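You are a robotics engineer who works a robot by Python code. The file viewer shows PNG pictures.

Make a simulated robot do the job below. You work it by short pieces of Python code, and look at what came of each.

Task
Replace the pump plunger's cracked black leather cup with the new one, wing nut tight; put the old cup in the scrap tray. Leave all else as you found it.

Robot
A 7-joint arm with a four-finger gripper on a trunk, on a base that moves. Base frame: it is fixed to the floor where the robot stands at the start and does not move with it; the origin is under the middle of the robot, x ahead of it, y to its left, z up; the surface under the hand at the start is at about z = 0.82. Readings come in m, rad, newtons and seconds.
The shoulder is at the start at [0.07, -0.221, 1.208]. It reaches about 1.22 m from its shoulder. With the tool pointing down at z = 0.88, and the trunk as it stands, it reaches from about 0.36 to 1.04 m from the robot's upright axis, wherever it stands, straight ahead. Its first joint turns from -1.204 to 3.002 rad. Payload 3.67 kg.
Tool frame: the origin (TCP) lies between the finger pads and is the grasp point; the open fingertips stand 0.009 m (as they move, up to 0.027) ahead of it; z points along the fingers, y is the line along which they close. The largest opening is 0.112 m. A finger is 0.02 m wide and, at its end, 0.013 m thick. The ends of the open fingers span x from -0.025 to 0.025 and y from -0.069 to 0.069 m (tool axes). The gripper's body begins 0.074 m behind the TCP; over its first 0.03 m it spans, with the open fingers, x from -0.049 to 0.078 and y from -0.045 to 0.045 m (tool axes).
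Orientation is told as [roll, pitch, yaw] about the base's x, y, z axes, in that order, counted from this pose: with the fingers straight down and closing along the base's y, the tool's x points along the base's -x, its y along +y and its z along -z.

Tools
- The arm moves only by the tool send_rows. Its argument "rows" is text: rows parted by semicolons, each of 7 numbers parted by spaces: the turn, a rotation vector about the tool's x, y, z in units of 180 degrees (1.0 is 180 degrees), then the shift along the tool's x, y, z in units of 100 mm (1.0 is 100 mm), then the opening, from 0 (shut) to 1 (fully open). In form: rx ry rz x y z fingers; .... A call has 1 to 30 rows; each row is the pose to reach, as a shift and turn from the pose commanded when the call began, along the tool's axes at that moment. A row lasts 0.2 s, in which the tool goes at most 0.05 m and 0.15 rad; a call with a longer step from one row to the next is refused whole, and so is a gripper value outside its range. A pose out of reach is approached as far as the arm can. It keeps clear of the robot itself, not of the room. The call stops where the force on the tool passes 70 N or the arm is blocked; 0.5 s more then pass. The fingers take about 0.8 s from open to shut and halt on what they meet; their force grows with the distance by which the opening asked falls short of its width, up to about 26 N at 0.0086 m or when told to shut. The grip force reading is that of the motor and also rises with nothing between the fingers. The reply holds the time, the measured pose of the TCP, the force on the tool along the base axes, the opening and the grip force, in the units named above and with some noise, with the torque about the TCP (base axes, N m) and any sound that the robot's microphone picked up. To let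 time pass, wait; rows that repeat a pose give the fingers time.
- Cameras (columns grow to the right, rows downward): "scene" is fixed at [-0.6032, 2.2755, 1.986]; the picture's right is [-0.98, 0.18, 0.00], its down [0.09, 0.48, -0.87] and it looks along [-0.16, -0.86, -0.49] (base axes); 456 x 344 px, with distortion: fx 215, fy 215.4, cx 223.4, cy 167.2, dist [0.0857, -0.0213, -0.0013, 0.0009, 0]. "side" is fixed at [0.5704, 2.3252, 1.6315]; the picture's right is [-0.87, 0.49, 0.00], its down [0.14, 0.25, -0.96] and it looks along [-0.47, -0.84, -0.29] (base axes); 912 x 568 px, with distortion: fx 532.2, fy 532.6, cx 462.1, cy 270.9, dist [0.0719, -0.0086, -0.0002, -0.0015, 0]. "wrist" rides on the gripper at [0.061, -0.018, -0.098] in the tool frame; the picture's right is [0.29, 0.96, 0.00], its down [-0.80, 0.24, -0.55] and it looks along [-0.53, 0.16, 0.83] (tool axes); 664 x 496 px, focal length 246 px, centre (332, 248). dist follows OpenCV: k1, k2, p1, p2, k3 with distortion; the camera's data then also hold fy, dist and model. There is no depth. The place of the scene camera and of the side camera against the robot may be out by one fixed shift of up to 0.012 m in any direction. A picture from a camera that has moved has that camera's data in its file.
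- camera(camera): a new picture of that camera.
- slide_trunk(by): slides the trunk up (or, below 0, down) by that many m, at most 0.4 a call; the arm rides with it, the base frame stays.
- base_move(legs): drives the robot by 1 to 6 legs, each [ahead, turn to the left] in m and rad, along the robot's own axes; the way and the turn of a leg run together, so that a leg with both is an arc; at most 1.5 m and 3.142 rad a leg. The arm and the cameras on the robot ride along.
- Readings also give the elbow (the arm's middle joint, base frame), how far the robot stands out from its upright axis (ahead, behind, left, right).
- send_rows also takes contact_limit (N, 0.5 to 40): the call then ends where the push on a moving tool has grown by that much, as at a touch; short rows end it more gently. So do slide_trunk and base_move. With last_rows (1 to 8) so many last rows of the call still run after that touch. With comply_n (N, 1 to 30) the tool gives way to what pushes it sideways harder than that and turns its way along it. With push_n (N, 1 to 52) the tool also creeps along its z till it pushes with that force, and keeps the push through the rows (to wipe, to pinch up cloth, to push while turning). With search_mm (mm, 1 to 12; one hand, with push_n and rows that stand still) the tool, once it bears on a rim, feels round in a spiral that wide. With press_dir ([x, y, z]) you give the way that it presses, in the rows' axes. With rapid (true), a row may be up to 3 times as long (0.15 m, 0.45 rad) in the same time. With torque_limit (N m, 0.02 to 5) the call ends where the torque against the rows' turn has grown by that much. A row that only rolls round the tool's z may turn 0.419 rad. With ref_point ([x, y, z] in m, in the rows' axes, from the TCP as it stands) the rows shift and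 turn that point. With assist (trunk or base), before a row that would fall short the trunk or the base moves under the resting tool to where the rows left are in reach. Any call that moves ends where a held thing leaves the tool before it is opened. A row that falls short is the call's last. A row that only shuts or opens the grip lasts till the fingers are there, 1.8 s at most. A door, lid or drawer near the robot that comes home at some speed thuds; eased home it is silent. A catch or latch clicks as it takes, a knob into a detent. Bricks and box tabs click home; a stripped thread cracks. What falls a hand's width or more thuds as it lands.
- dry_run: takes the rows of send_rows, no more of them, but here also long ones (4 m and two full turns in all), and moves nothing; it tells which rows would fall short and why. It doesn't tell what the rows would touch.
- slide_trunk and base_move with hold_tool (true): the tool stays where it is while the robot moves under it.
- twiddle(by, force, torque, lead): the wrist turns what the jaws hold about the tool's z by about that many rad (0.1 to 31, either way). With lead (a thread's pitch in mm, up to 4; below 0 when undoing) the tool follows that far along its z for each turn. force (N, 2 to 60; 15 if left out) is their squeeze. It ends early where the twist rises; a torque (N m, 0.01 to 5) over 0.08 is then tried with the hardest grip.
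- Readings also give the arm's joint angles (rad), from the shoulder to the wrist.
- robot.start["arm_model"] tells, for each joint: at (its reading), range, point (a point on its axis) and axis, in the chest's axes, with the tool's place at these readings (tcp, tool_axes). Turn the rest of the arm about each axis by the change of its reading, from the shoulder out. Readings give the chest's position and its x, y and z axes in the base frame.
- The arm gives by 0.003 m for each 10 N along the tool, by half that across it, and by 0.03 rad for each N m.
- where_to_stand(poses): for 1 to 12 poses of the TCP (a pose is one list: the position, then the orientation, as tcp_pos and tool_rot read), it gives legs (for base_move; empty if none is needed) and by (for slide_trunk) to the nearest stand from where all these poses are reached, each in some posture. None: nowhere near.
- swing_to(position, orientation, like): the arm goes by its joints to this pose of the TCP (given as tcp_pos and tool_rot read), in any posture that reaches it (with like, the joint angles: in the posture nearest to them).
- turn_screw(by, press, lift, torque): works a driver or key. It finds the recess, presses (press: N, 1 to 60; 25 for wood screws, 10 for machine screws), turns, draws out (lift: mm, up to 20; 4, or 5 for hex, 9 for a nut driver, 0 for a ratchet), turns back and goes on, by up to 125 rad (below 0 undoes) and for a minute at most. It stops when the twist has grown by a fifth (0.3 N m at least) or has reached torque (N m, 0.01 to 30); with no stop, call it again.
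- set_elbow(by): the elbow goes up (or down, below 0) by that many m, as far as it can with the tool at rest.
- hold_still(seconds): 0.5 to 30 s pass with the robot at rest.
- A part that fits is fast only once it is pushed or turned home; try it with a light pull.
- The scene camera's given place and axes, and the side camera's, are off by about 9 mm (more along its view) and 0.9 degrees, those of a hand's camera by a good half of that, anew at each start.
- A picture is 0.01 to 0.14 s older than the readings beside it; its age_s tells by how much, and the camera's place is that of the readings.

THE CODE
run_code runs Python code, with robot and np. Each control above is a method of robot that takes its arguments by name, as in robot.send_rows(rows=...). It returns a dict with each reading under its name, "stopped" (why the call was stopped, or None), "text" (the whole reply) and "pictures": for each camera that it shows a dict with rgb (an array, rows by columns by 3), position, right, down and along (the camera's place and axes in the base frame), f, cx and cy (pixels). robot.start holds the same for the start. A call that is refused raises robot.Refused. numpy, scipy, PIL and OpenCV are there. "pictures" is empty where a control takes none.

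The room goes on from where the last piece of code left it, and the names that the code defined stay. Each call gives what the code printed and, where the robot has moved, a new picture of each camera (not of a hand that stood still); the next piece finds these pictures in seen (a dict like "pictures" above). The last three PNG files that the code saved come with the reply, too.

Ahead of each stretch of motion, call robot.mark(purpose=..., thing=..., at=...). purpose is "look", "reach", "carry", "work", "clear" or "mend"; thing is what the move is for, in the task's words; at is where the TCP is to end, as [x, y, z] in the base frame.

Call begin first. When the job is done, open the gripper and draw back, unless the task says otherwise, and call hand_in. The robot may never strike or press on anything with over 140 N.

Request:
begin()

```text
The code runs in /workdir/runs/start0.
clock: 0.0
tcp_pos: [0.5661, -0.3132, 1.1651]
tool_rot: [0.001, -0.002, 0.001]
contact_force: [0.1, 0.6, 0.6]
torque: [-0.02, -0.02, 0.02]
opening: 0.112
gripper_force: 0.0
joint angles: [2.957, 0.283, -0.028, 2.166, -0.38, -0.812, 0.185]
elbow: [0.199, -0.3688, 1.6935]
trunk travel left (down, up): [-0.656, 0.184]
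robot x, y, heading: [0.0011, -0.0008, 0.001]
stands out: [0.628, 0.28, 0.3, 0.443]
chest position: [0.0012, -0.0012, 1.208]
chest axes: [[1.0, 0.0, -0.0001], [0.0, 1.0, 0.0004], [0.0001, -0.0004, 1.0]]
at 0 s; pictures: scene, wrist, side
```

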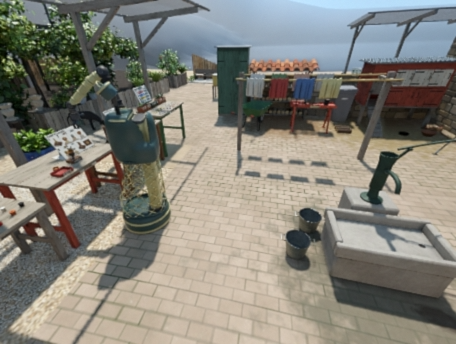

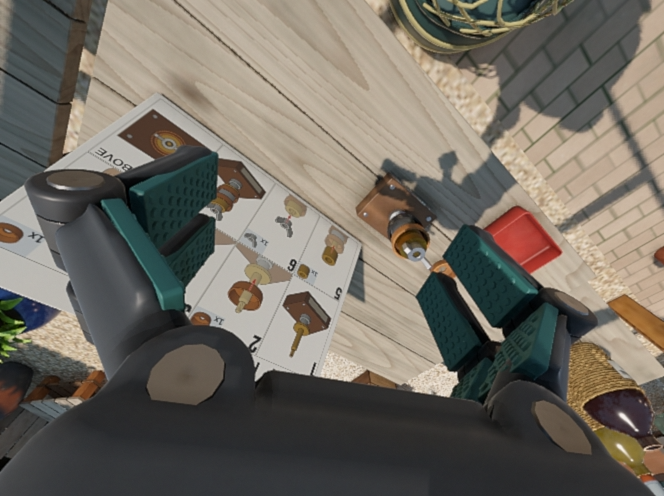

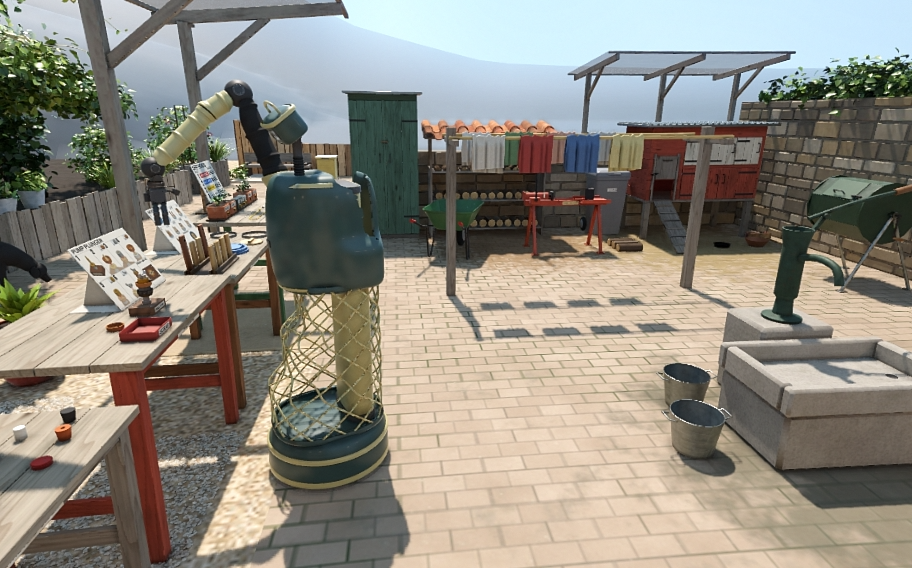

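```python
from PIL import Image
import cv2
P=robot.start['pictures']
for k,v in P.items():
    print(k,{a:(b if a!='rgb' else b.shape) for a,b in v.items()})
print({k:v for k,v in robot.start.items() if k not in('pictures','text')})
def crop(p,box,s,name):
    im=Image.fromarray(p['rgb']).crop(box); im=im.resize((im.width*s,im.height*s),Image.BICUBIC); im.save(name)
crop(P['side'],(50,210,250,370),6,'a.png')
crop(P['wrist'],(330,150,580,330),5,'b.png')
crop(P['wrist'],(0,80,380,400),3,'c.png')
```

```text
scene {'position': array([-0.6032,  2.2755,  1.986 ]), 'right': array([-0.9833,  0.1819,  0.    ]), 'down': array([ 0.0886,  0.4787, -0.8735]), 'along': array([-0.1589, -0.8589, -0.4869]), 'f': 215.0, 'cx': 223.4, 'cy': 167.2, 'fy': 215.4, 'dist': array([ 0.0857, -0.0213, -0.0013,  0.0009,  0.    ]), 'model': 'radial', 'age_s': 0.077, 'rgb': (344, 456, 3)}
wrist {'position': array([ 0.5049, -0.33  ,  1.2612]), 'right': array([-2.90e-01,  9.57e-01, -1.00e-04]), 'down': array([0.7961, 0.2413, 0.5549]), 'along': array([ 0.5311,  0.1608, -0.8319]), 'f': 245.5, 'cx': 332.0, 'cy': 248.0, 'age_s': 0.077, 'rgb': (496, 664, 3)}
side {'position': array([0.5704, 2.3252, 1.6315]), 'right': array([-0.8732,  0.4873,  0.    ]), 'down': array([ 0.1418,  0.2542, -0.9567]), 'along': array([-0.4662, -0.8354, -0.2911]), 'f': 532.2, 'cx': 462.1, 'cy': 270.9, 'fy': 532.6, 'dist': array([ 0.0719, -0.0086, -0.0002, -0.0015,  0.    ]), 'model': 'radial', 'age_s': 0.08, 'rgb': (568, 912, 3)}
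{'stopped': None, 'clock': 0.0, 'tcp_pos': [0.5661, -0.3132, 1.1651], 'tool_rot': [0.001, -0.002, 0.001], 'contact_force': [0.1, 0.6, 0.6], 'torque': [-0.02, -0.02, 0.02], 'opening': 0.112, 'gripper_force': 0.0, 'joint angles': [2.957, 0.283, -0.028, 2.166, -0.38, -0.812, 0.185], 'elbow': [0.199, -0.3688, 1.6935], 'trunk travel left (down, up)': [-0.656, 0.184], 'robot x, y, heading': [0.0011, -0.0008, 0.001], 'stands out': [0.628, 0.28, 0.3, 0.443], 'chest position': [0.0012, -0.0012, 1.208], 'chest axes': [[1.0, 0.0, -0.0001], [0.0, 1.0, 0.0004], [0.0001, -0.0004, 1.0]], 'arm_model': {'at': [2.95641, 0.28327, -0.02793, 2.1656, -0.38101, -0.8114, 0.18483], 'range': [[-1.15192, 2.96706], [-0.40143, 2.56563], [-2.56563, 2.56563], [0.03491, 2.51327], [-2.86234, 2.86234], [-2.00713, 2.00713], [-3.00197, 3.00197]], 'point': [[0.0699, -0.1357, 0.0001], [0.0699, -0.221, 0.0002], [0.0974, -0.2646, 0.1474], [0.1976, -0.3672, 0.484], [0.3327, -0.3555, 0.403], [0.5656, -0.3117, 0.1786], [0.5657, -0.3118, 0.1236]], 'axis': [[0.0, -1.0, 0.0004], [0.9829, -0.0001, -0.184], [0.1767, -0.2792, 0.9438], [0.0788, 0.9599, 0.2691], [0.7136, 0.1342, -0.6876], [0.1857, -0.9826, 0.0009], [0.0013, -0.0007, -1.0]], 'slides': [False, False, False, False, False, False, False], 'tcp': [0.5659, -0.3119, -0.0429], 'tool_axes': [[-1.0, -0.0019, -0.0013], [-0.0019, 1.0, -0.0007], [0.0013, -0.0007, -1.0]]}}
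at 0 s; pictures: a.png, b.png, c.png
```

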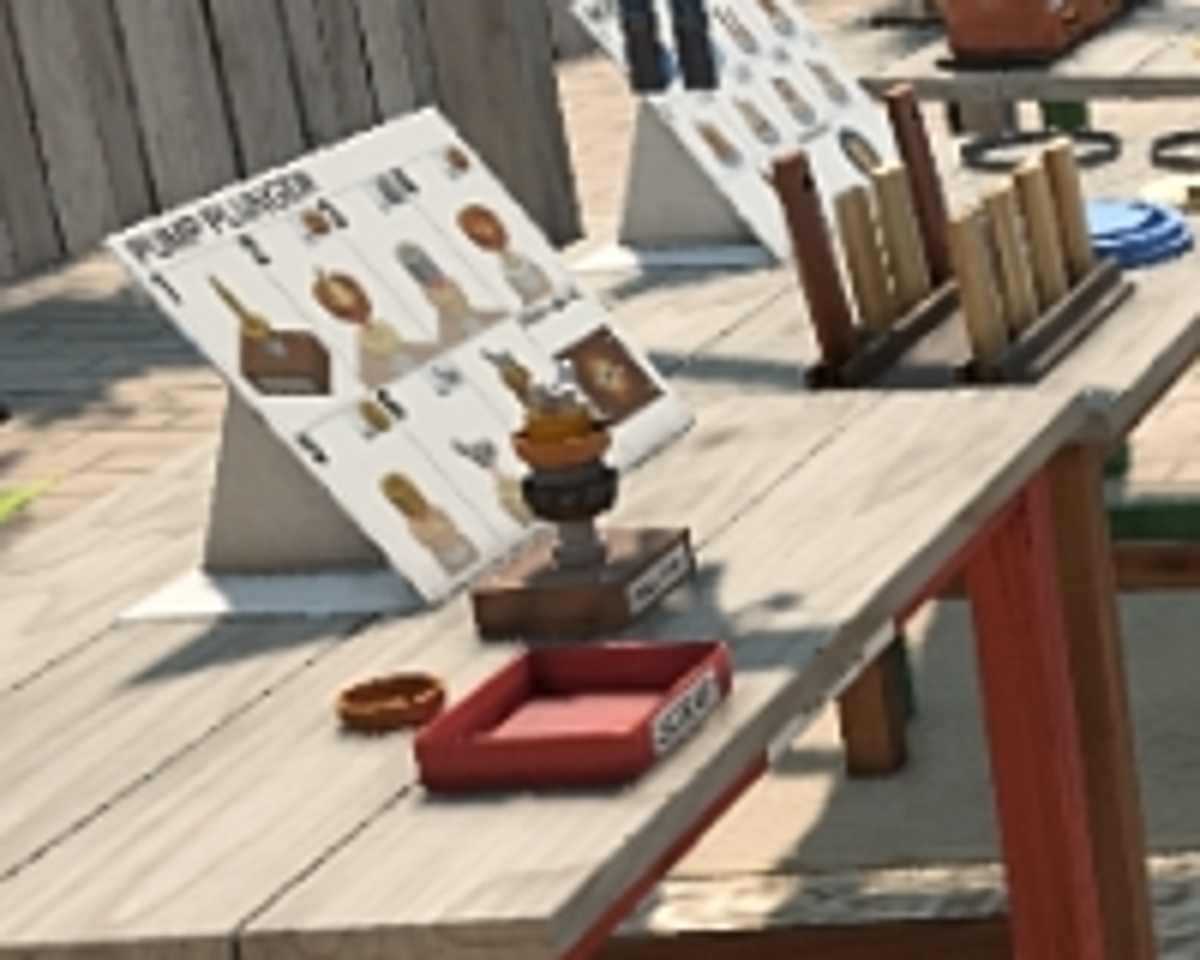

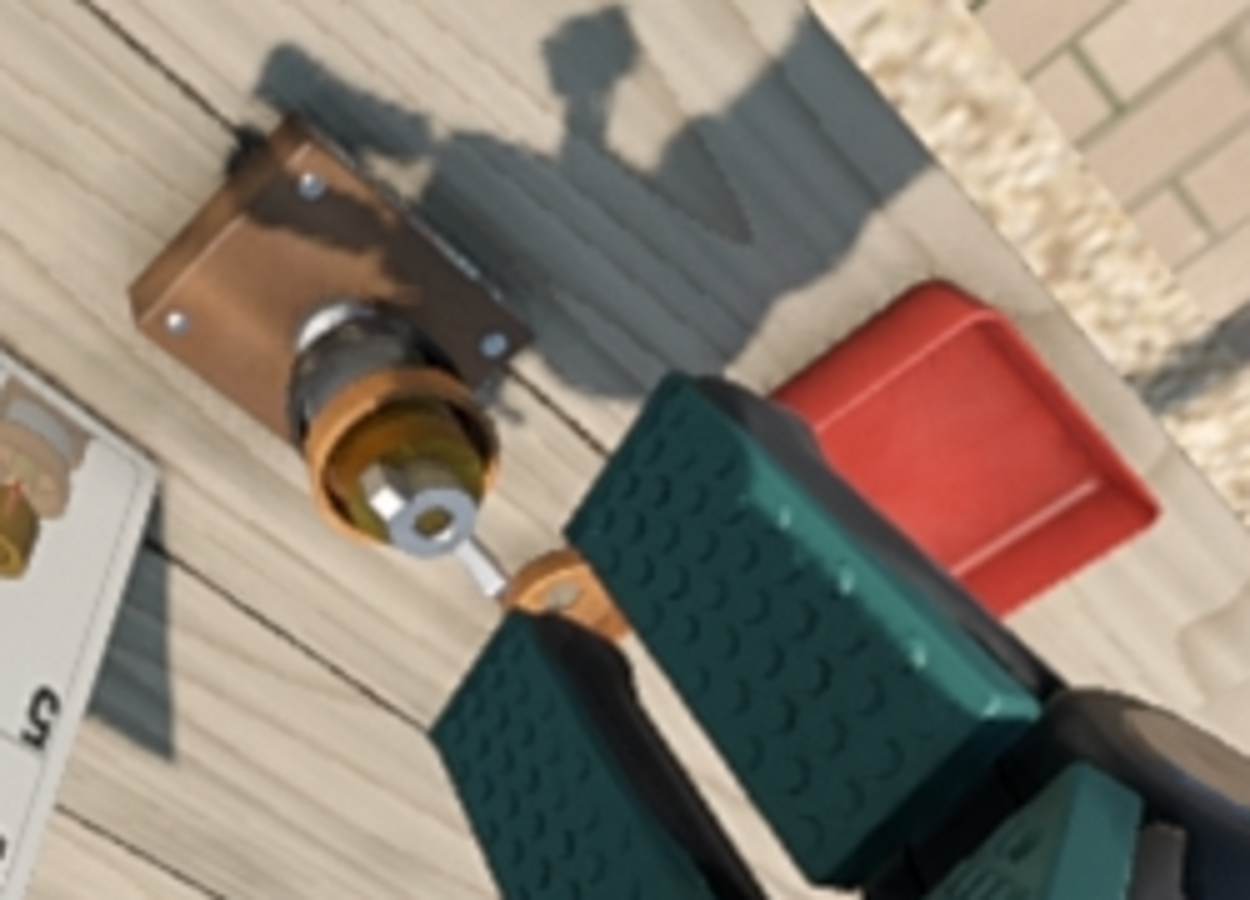

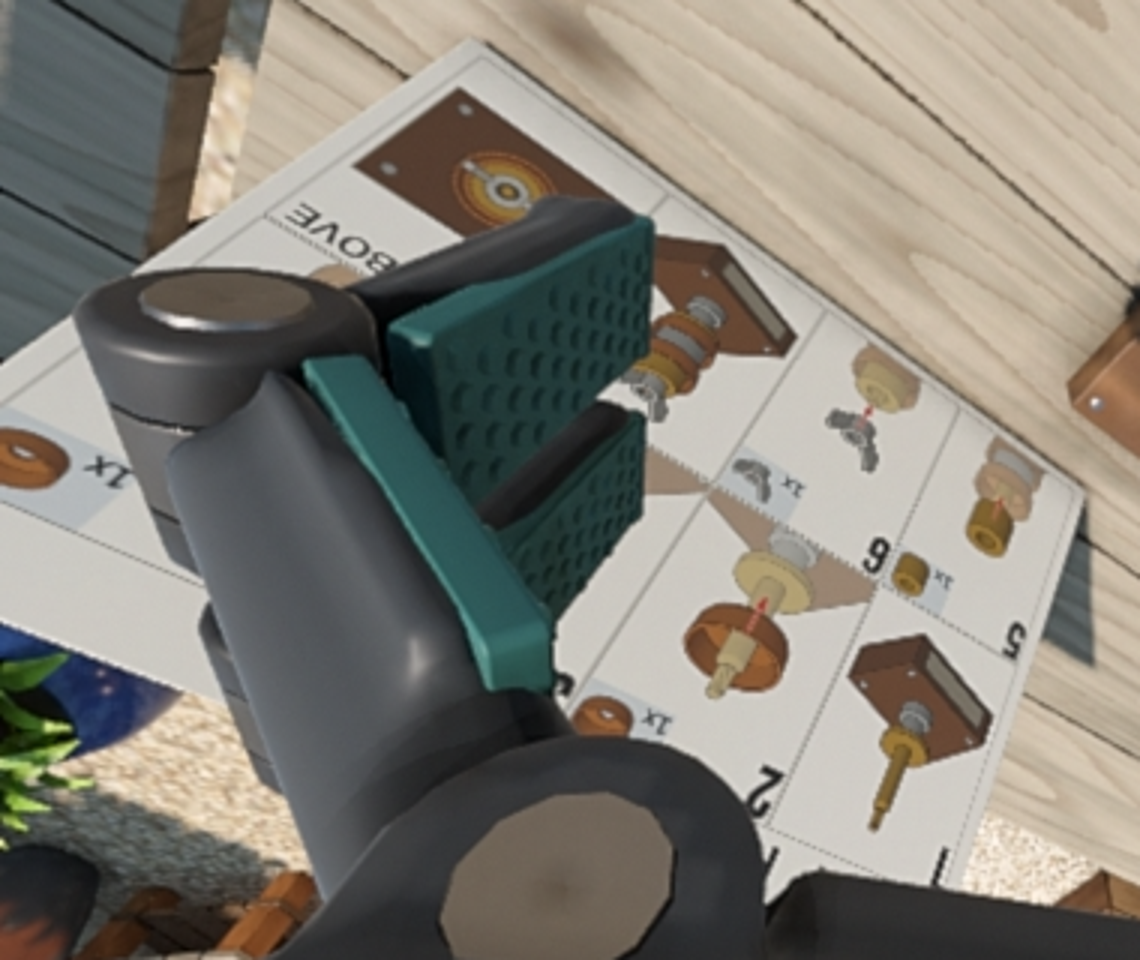

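```python
def ray(p,u,v):
    fy=p.get('fy',p['f'])
    if 'dist' in p:
        K=np.array([[p['f'],0,p['cx']],[0,fy,p['cy']],[0,0,1]])
        x,y=cv2.undistortPoints(np.array([[[u,v]]],float),K,np.array(p['dist']))[0,0]
    else: x,y=(u-p['cx'])/p['f'],(v-p['cy'])/fy
    d=np.array(p['along'])+x*np.array(p['right'])+y*np.array(p['down'])
    return np.array(p['position']),d/np.linalg.norm(d)
def atz(p,u,v,z):
    o,d=ray(p,u,v); return o+d*(z-o[2])/d[2]
def tri(*obs):
    A=np.zeros((3,3));b=np.zeros(3);R=[]
    for p,u,v in obs:
        o,d=ray(p,u,v);M=np.eye(3)-np.outer(d,d);A+=M;b+=M@o;R.append((o,M))
    x=np.linalg.solve(A,b);return x,[round(float(np.linalg.norm(M@(x-o))),4) for o,M in R]
def proj(p,X):
    X=np.atleast_2d(X)-np.array(p['position'])
    c=np.stack([X@p['right'],X@p['down'],X@p['along']],1)
    fy=p.get('fy',p['f'])
    if 'dist' in p:
        K=np.array([[p['f'],0,p['cx']],[0,fy,p['cy']],[0,0,1]])
        return cv2.projectPoints(c,np.zeros(3),np.zeros(3),K,np.array(p['dist']))[0][:,0]
    return np.stack([p['cx']+p['f']*c[:,0]/c[:,2],p['cy']+fy*c[:,1]/c[:,2]],1)
np.set_printoptions(precision=4,suppress=True)
W,S=P['wrist'],P['side']
print('nut top',tri((W,330+432/5,150+520/5),(S,50+555/6,210+390/6)))
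print('new cup',tri((W,330+565/5,150+597/5),(S,50+391/6,210+700/6)))
print('tray corner',tri((W,330+1160/5,150+512/5),(S,50+645/6,210+738/6)))
print('tray corner2',tri((W,330+935/5,150+285/5),(S,50+728/6,210+680/6)))
for n,(u,v) in dict(b1=(135,325),b2=(305,145),b3=(530,345)).items(): print(n,atz(W,330+u/5,150+v/5,0.85))
for n,(u,v) in dict(cardbl=(363,243),cardbr=(160,95)).items(): print(n,atz(W,u,v,0.82))
for u,v in [(365,0),(500,158),(664,345),(105,0),(80,110),(400,388)]: print('edge',atz(W,u,v,0.82))
crop(S,(60,220,175,320),10,'a.png')
im=Image.fromarray(W['rgb']).crop((180,150,370,390)).rotate(160,Image.BICUBIC,expand=True); im.resize((im.width*4,im.height*4),Image.BICUBIC).save('b.png')
crop(P['scene'],(0,100,130,230),8,'c.png')
```

```text
nut top (array([ 0.6692, -0.1526,  0.9692]), [0.0031, 0.0031])
new cup (array([0.7729, 0.0136, 0.8252]), [0.0059, 0.0059])
tray corner (array([0.6437, 0.2069, 0.8456]), [0.0004, 0.0004])
tray corner2 (array([0.5949, 0.069 , 0.8233]), [0.0048, 0.0048])
b1 [ 0.6839 -0.2276  0.85  ]
b2 [ 0.6038 -0.1956  0.85  ]
b3 [ 0.6489 -0.0836  0.85  ]
cardbl [ 0.7551 -0.1852  0.82  ]
cardbr [ 0.5941 -0.5773  0.82  ]
edge [ 0.406  -0.3155  0.82  ]
edge [ 0.5223 -0.0201  0.82  ]
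edge [0.8314 0.7862 0.82  ]
edge [ 0.5033 -0.6367  0.82  ]
edge [ 0.652  -0.6992  0.82  ]
edge [1.2793 0.1523 0.82  ]
at 0 s; pictures: a.png, b.png, c.png
```

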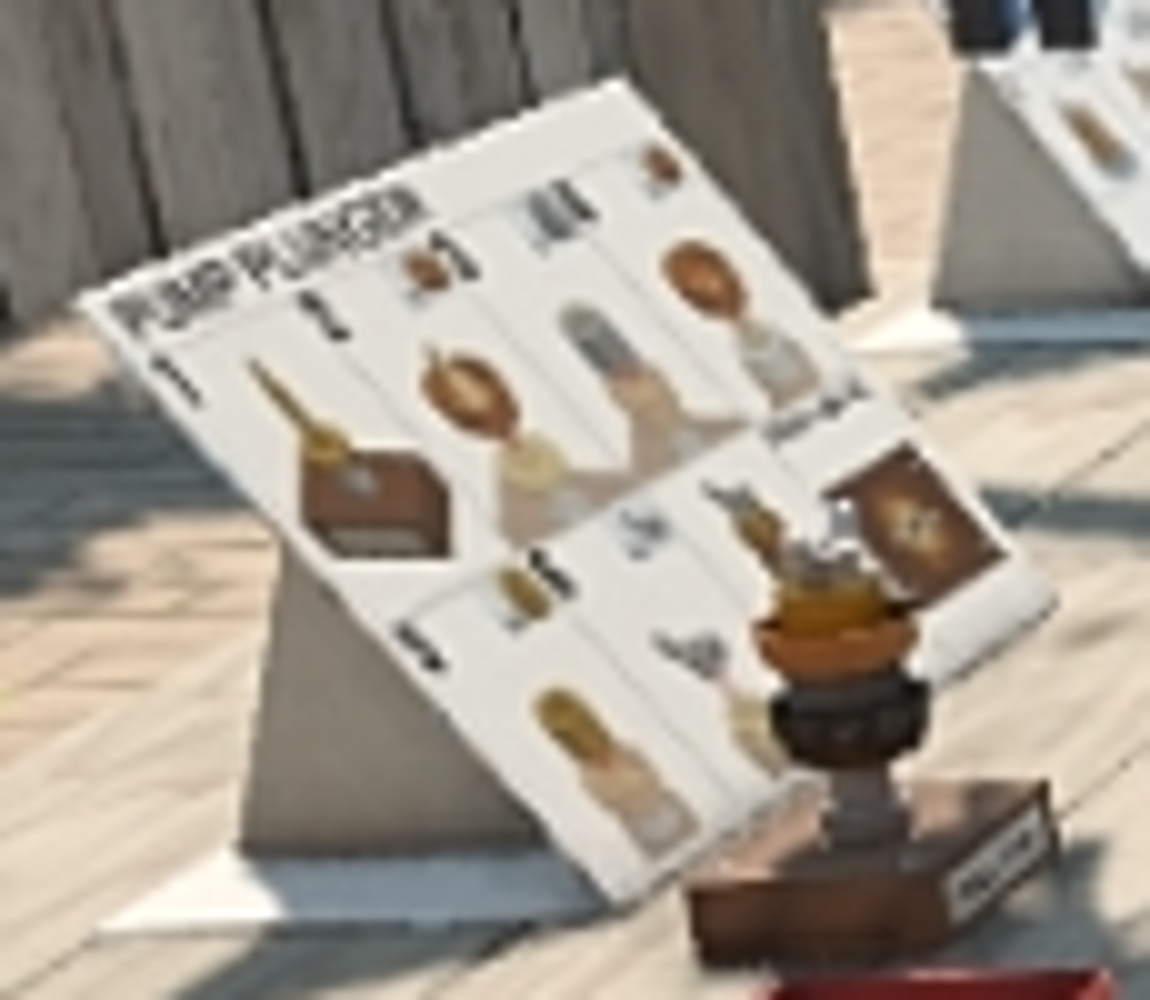

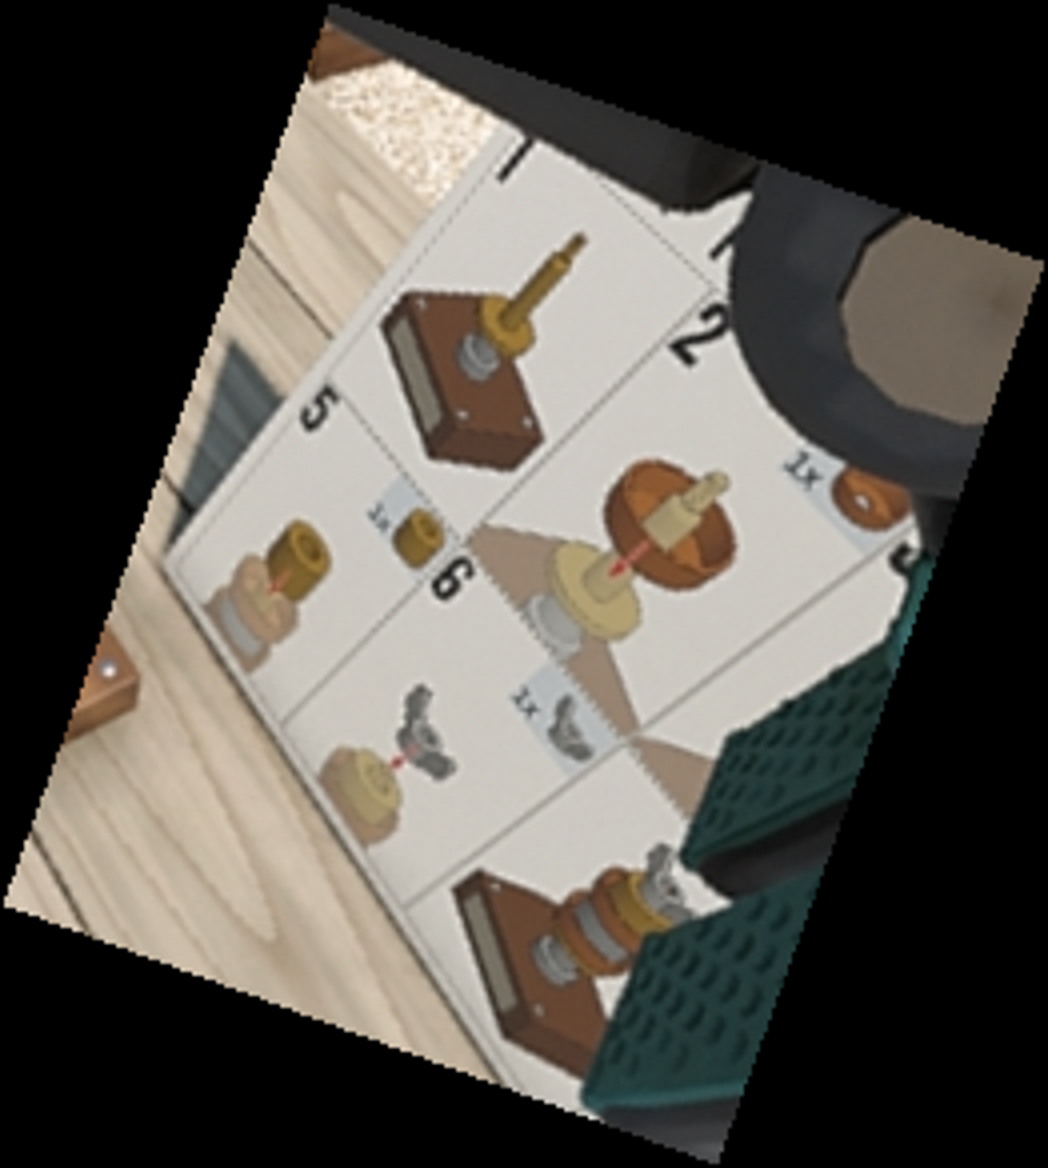

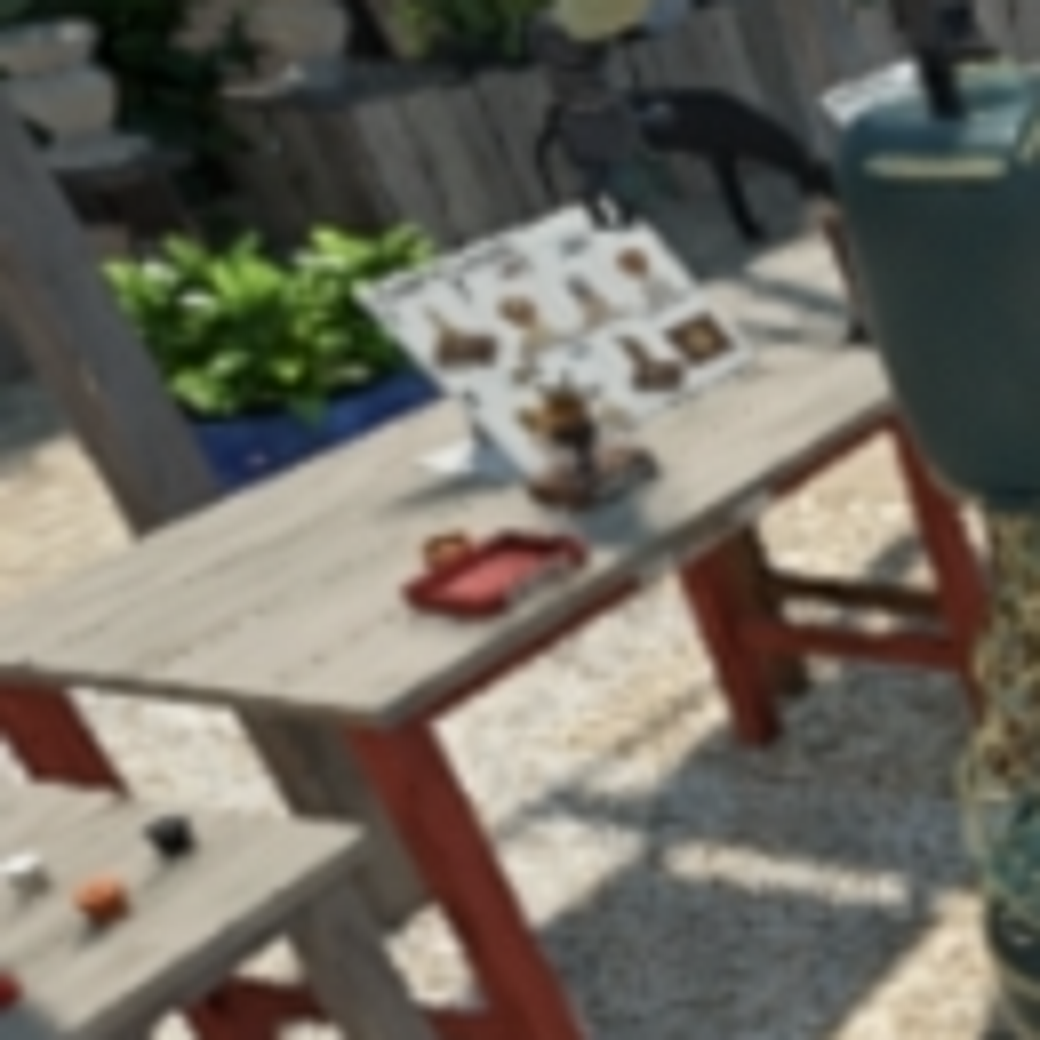

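```python
from scipy.spatial.transform import Rotation as Rot
R0=np.diag([-1.,1,-1])
def Rof(rpy): return Rot.from_euler('xyz',rpy).as_matrix()@R0
def Ryaw(y): return Rof([0,0,y])
a=atz(W,330+378/5,150+490/5,0.975);b=atz(W,330+490/5,150+580/5,0.975);print(a,b,(a+b)/2,np.linalg.norm(a-b),np.degrees(np.arctan2(*(b-a)[[1,0]])))
print(atz(W,330+432/5,150+520/5,0.969))
crop(W,(380,205,450,280),14,'a.png')
last=robot.start
def show(r):
    print({k:r[k] for k in ('stopped','clock','tcp_pos','tool_rot','contact_force','torque','opening','gripper_force','joint angles') if k in r})
def mkrows(p0,Rm0,poses):
    out=[]
    for p,Rm,g in poses:
        rv=Rot.from_matrix(Rm0.T@Rm).as_rotvec()/np.pi
        t=Rm0.T@(np.array(p)-p0)*10
        out.append(' '.join('%.5f'%x for x in [*rv,*t,g]))
    return '; '.join(out)
for yaw in (0.9,-0.7,-2.2):
    print(robot.dry_run(rows=mkrows(np.array(last['tcp_pos']),Rof(last['tool_rot']),[((0.667,-0.153,1.04),Ryaw(yaw),.5),((0.667,-0.153,0.9),Ryaw(yaw),.5),((0.53,-0.35,0.84),Ryaw(yaw),.5),((0.773,0.014,0.9),Ryaw(yaw),.5),((0.66,0.12,0.87),Ryaw(yaw),.5)]))['text'])
```

```text
[ 0.6577 -0.176   0.975 ] [ 0.6771 -0.1301  0.975 ] [ 0.6674 -0.153   0.975 ] 0.0498307205512115 67.09193520132607
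[ 0.6659 -0.153   0.969 ]
every row is in reach
every row is in reach
every row is in reach
at 0 s; pictures: scene, wrist, side, a.png
```

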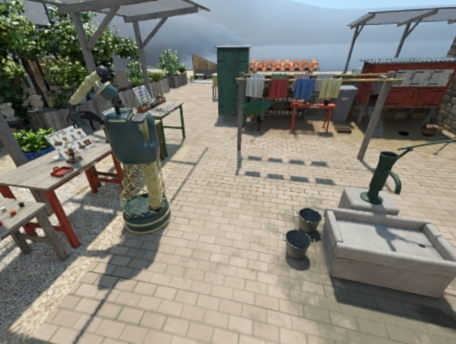

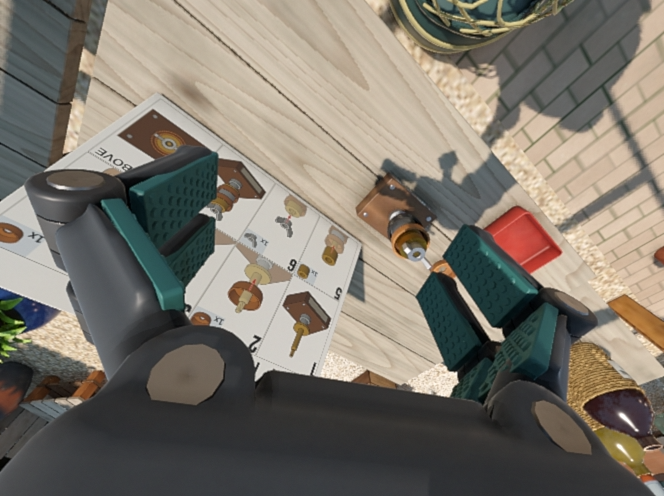

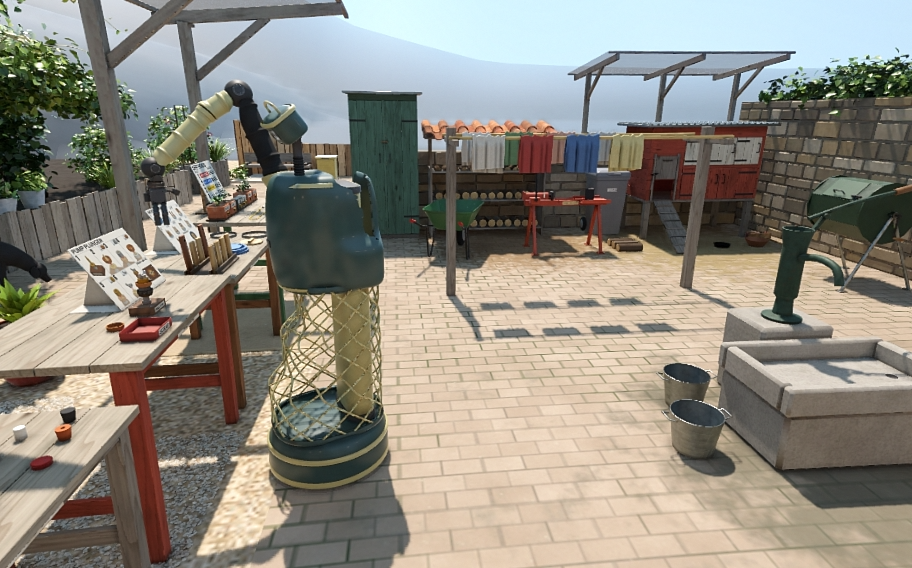

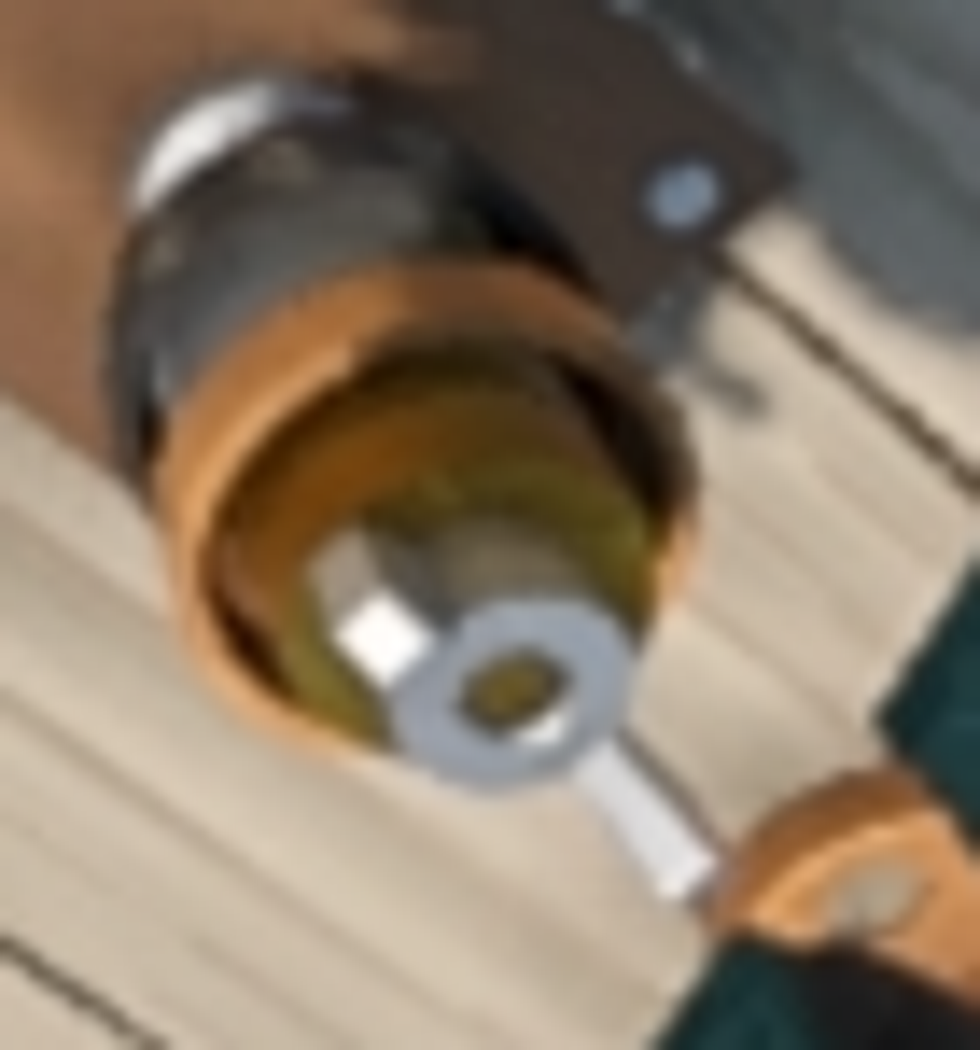

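```python
cmd=dict(p=np.array(last['tcp_pos']),yaw=0.0,g=1.0,R=Rof(last['tool_rot']))
LOG=[]
def sync(r):
    cmd['p']=np.array(r['tcp_pos']);cmd['R']=Rof(r['tool_rot'])
    cmd['yaw']+= (r['tool_rot'][2]-cmd['yaw']+np.pi)%(2*np.pi)-np.pi
def send(poses,**kw):
    """poses: list of (p,yaw,g)"""
    global last
    rows=mkrows(cmd['p'],cmd['R'],[(p,Ryaw(y),g) for p,y,g in poses])
    r=robot.send_rows(rows=rows,**kw); last=r; LOG.append(r)
    cmd['yaw']=poses[-1][1];cmd['g']=poses[-1][2]
    if r['stopped'] or any(k in kw for k in('push_n','comply_n')): sync(r)
    else: cmd['p']=np.array(poses[-1][0],float);cmd['R']=Ryaw(poses[-1][1])
    return r
def path(wps,vmax=0.04,wmax=0.14,blend=0.03,nmin=2):
    """wps: list of (p,yaw,g); rounded corners, eased speed"""
    Q=np.array([[*cmd['p'],cmd['yaw'],cmd['g']]]+[[*p,y,g] for p,y,g in wps],float)
    pts=[Q[0]]
    for i in range(1,len(Q)-1):
        la=np.linalg.norm((Q[i]-Q[i-1])[:3]);lb=np.linalg.norm((Q[i+1]-Q[i])[:3])
        a=Q[i]+(Q[i-1]-Q[i])*min(.5,blend/max(la,1e-6));b=Q[i]+(Q[i+1]-Q[i])*min(.5,blend/max(lb,1e-6))
        for t in np.linspace(0,1,12): pts.append((1-t)**2*a+2*t*(1-t)*Q[i]+t*t*b)
    pts.append(Q[-1]);pts=np.array(pts);d=np.diff(pts,axis=0)
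    c=np.maximum(np.maximum(np.linalg.norm(d[:,:3],axis=1)/vmax,abs(d[:,3])/wmax),abs(d[:,4])/0.25)+1e-9
    s=np.r_[0,np.cumsum(c)];T=s[-1]
    n=nmin
    while True:
        w=np.array([min(1,(i+1)/2.5,(n-i)/3.) for i in range(n)])
        if w.sum()>=T: break
        n+=1
    ss=np.cumsum(w)/w.sum()*T
    out=np.array([np.interp(ss,s,pts[:,k]) for k in range(5)]).T
    return [(o[:3],o[3],float(np.clip(o[4],0,1))) for o in out]
def go(wps,kw={},**k):
    ps=path(wps,**k); assert len(ps)<=30,len(ps)
    r=send(ps,**kw); show(r); return r
robot.mark(purpose='reach',thing='wing nut',at=[0.667,-0.153,1.04])
r=go([((0.667,-0.153,1.04),-1.97,0.62)])
print(r['text'])
W1=robot.camera(camera='wrist')['pictures']['wrist']
crop(W1,(200,130,460,370),4,'a.png')
```

```text
{'stopped': None, 'clock': 3.6, 'tcp_pos': [0.6667, -0.1515, 1.0398], 'tool_rot': [0.004, -0.005, -1.975], 'contact_force': [0.6, 0.6, -0.9], 'torque': [0.0, -0.04, 0.03], 'opening': 0.0702, 'gripper_force': 0.1, 'joint angles': [2.613, -0.246, -0.033, 1.998, 0.382, -0.641, 1.759]}
clock: 3.6
tcp_pos: [0.6667, -0.1515, 1.0398]
tool_rot: [0.004, -0.005, -1.975]
contact_force: [0.6, 0.6, -0.9]
torque: [0.0, -0.04, 0.03]
opening: 0.0702
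gripper_force: 0.1
joint angles: [2.613, -0.246, -0.033, 1.998, 0.382, -0.641, 1.759]
elbow: [0.3578, -0.0962, 1.625]
joints allow a turn about the tool's z of: [0.0, -6.109]
trunk travel left (down, up): [-0.656, 0.184]
robot x, y, heading: [0.0011, -0.0008, 0.001]
stands out: [0.73, 0.28, 0.3, 0.302]
chest position: [0.0007, -0.0007, 1.2079]
chest axes: [[1.0, 0.0, -0.0002], [0.0, 1.0, -0.0005], [0.0002, 0.0005, 1.0]]
at 4 s; pictures: scene, wrist, side, a.png
```

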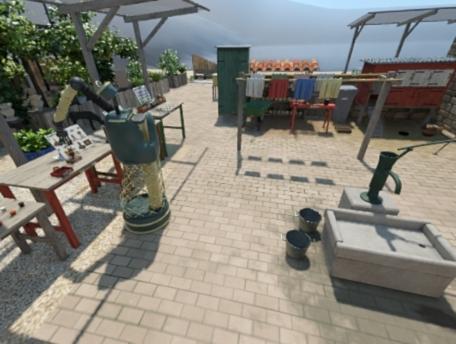

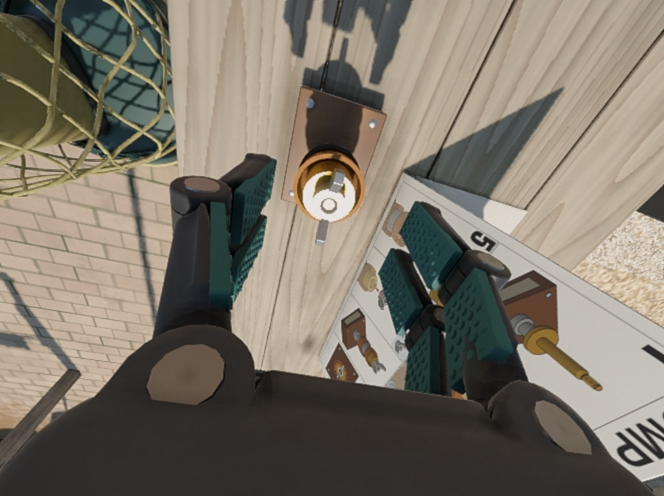

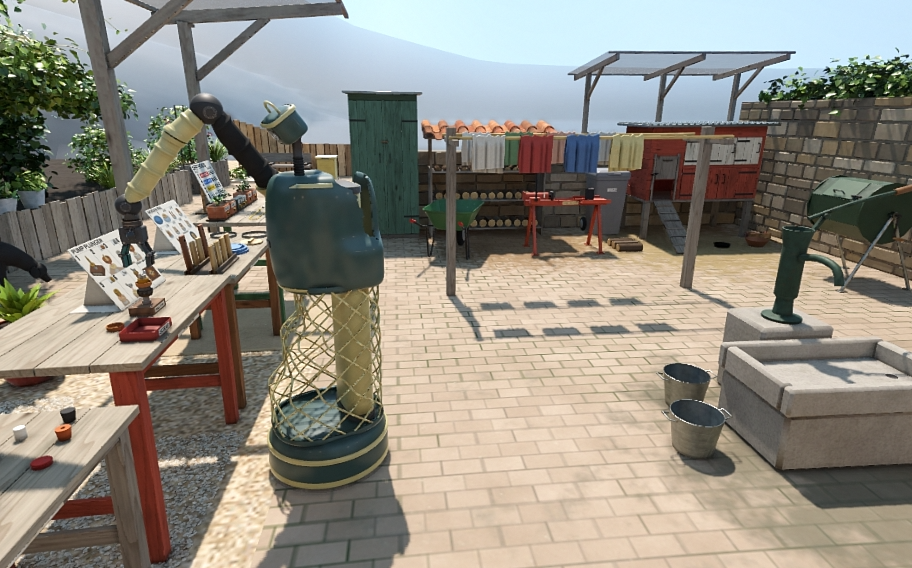

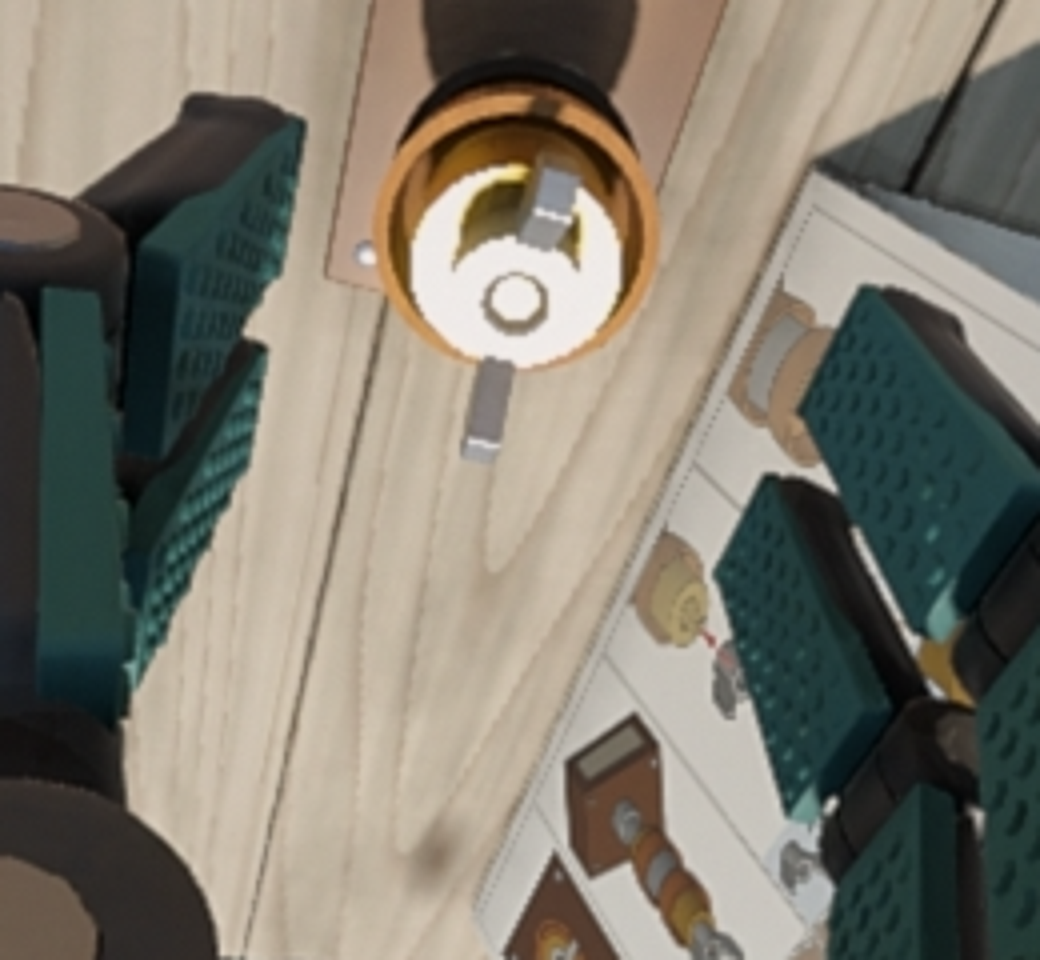

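```python
crop(W1,(280,135,380,255),10,'a.png')
crop(W1,(270,70,400,210),8,'b.png')
S1=seen['side'];crop(S1,(105,230,185,325),11,'c.png')
print('hub',tri((W,380+512/14-.5,205+693/14-.5),(W1,200+516/4-.5,130+302/4-.5)))
print('wingA',tri((W,380+365/14-.5,205+615/14-.5),(W1,200+550/4-.5,130+214/4-.5)))
print('wingB',tri((W,380+695/14-.5,205+880/14-.5),(W1,200+483/4-.5,130+445/4-.5)))
print('screw',tri((W,330+494/5-.5,150+343/5-.5),(W1,310,103)))
print('screw',tri((W,330+311/5-.5,150+185/5-.5),(W1,200+365/4-.5,130+254/4-.5)))
print({a:b for a,b in W1.items() if a!='rgb'})
```

```text
hub (array([ 0.6633, -0.157 ,  0.9745]), [0.0004, 0.0004])
wingA (array([ 0.6736, -0.1557,  0.9407]), [0.0034, 0.0034])
wingB (array([ 0.6564, -0.1581,  1.017 ]), [0.0032, 0.0032])
screw (array([ 0.6505, -0.1   ,  0.8527]), [0.0001, 0.0001])
screw (array([ 0.6136, -0.19  ,  0.8545]), [0.0008, 0.0008])
{'position': array([ 0.6738, -0.0861,  1.1362]), 'right': array([ 0.9939, -0.1095,  0.0013]), 'down': array([-0.0916, -0.8252,  0.5573]), 'along': array([-0.0599, -0.5542, -0.8302]), 'f': 245.5, 'cx': 332.0, 'cy': 248.0, 'age_s': 0.095}
at 4 s; pictures: a.png, b.png, c.png
```

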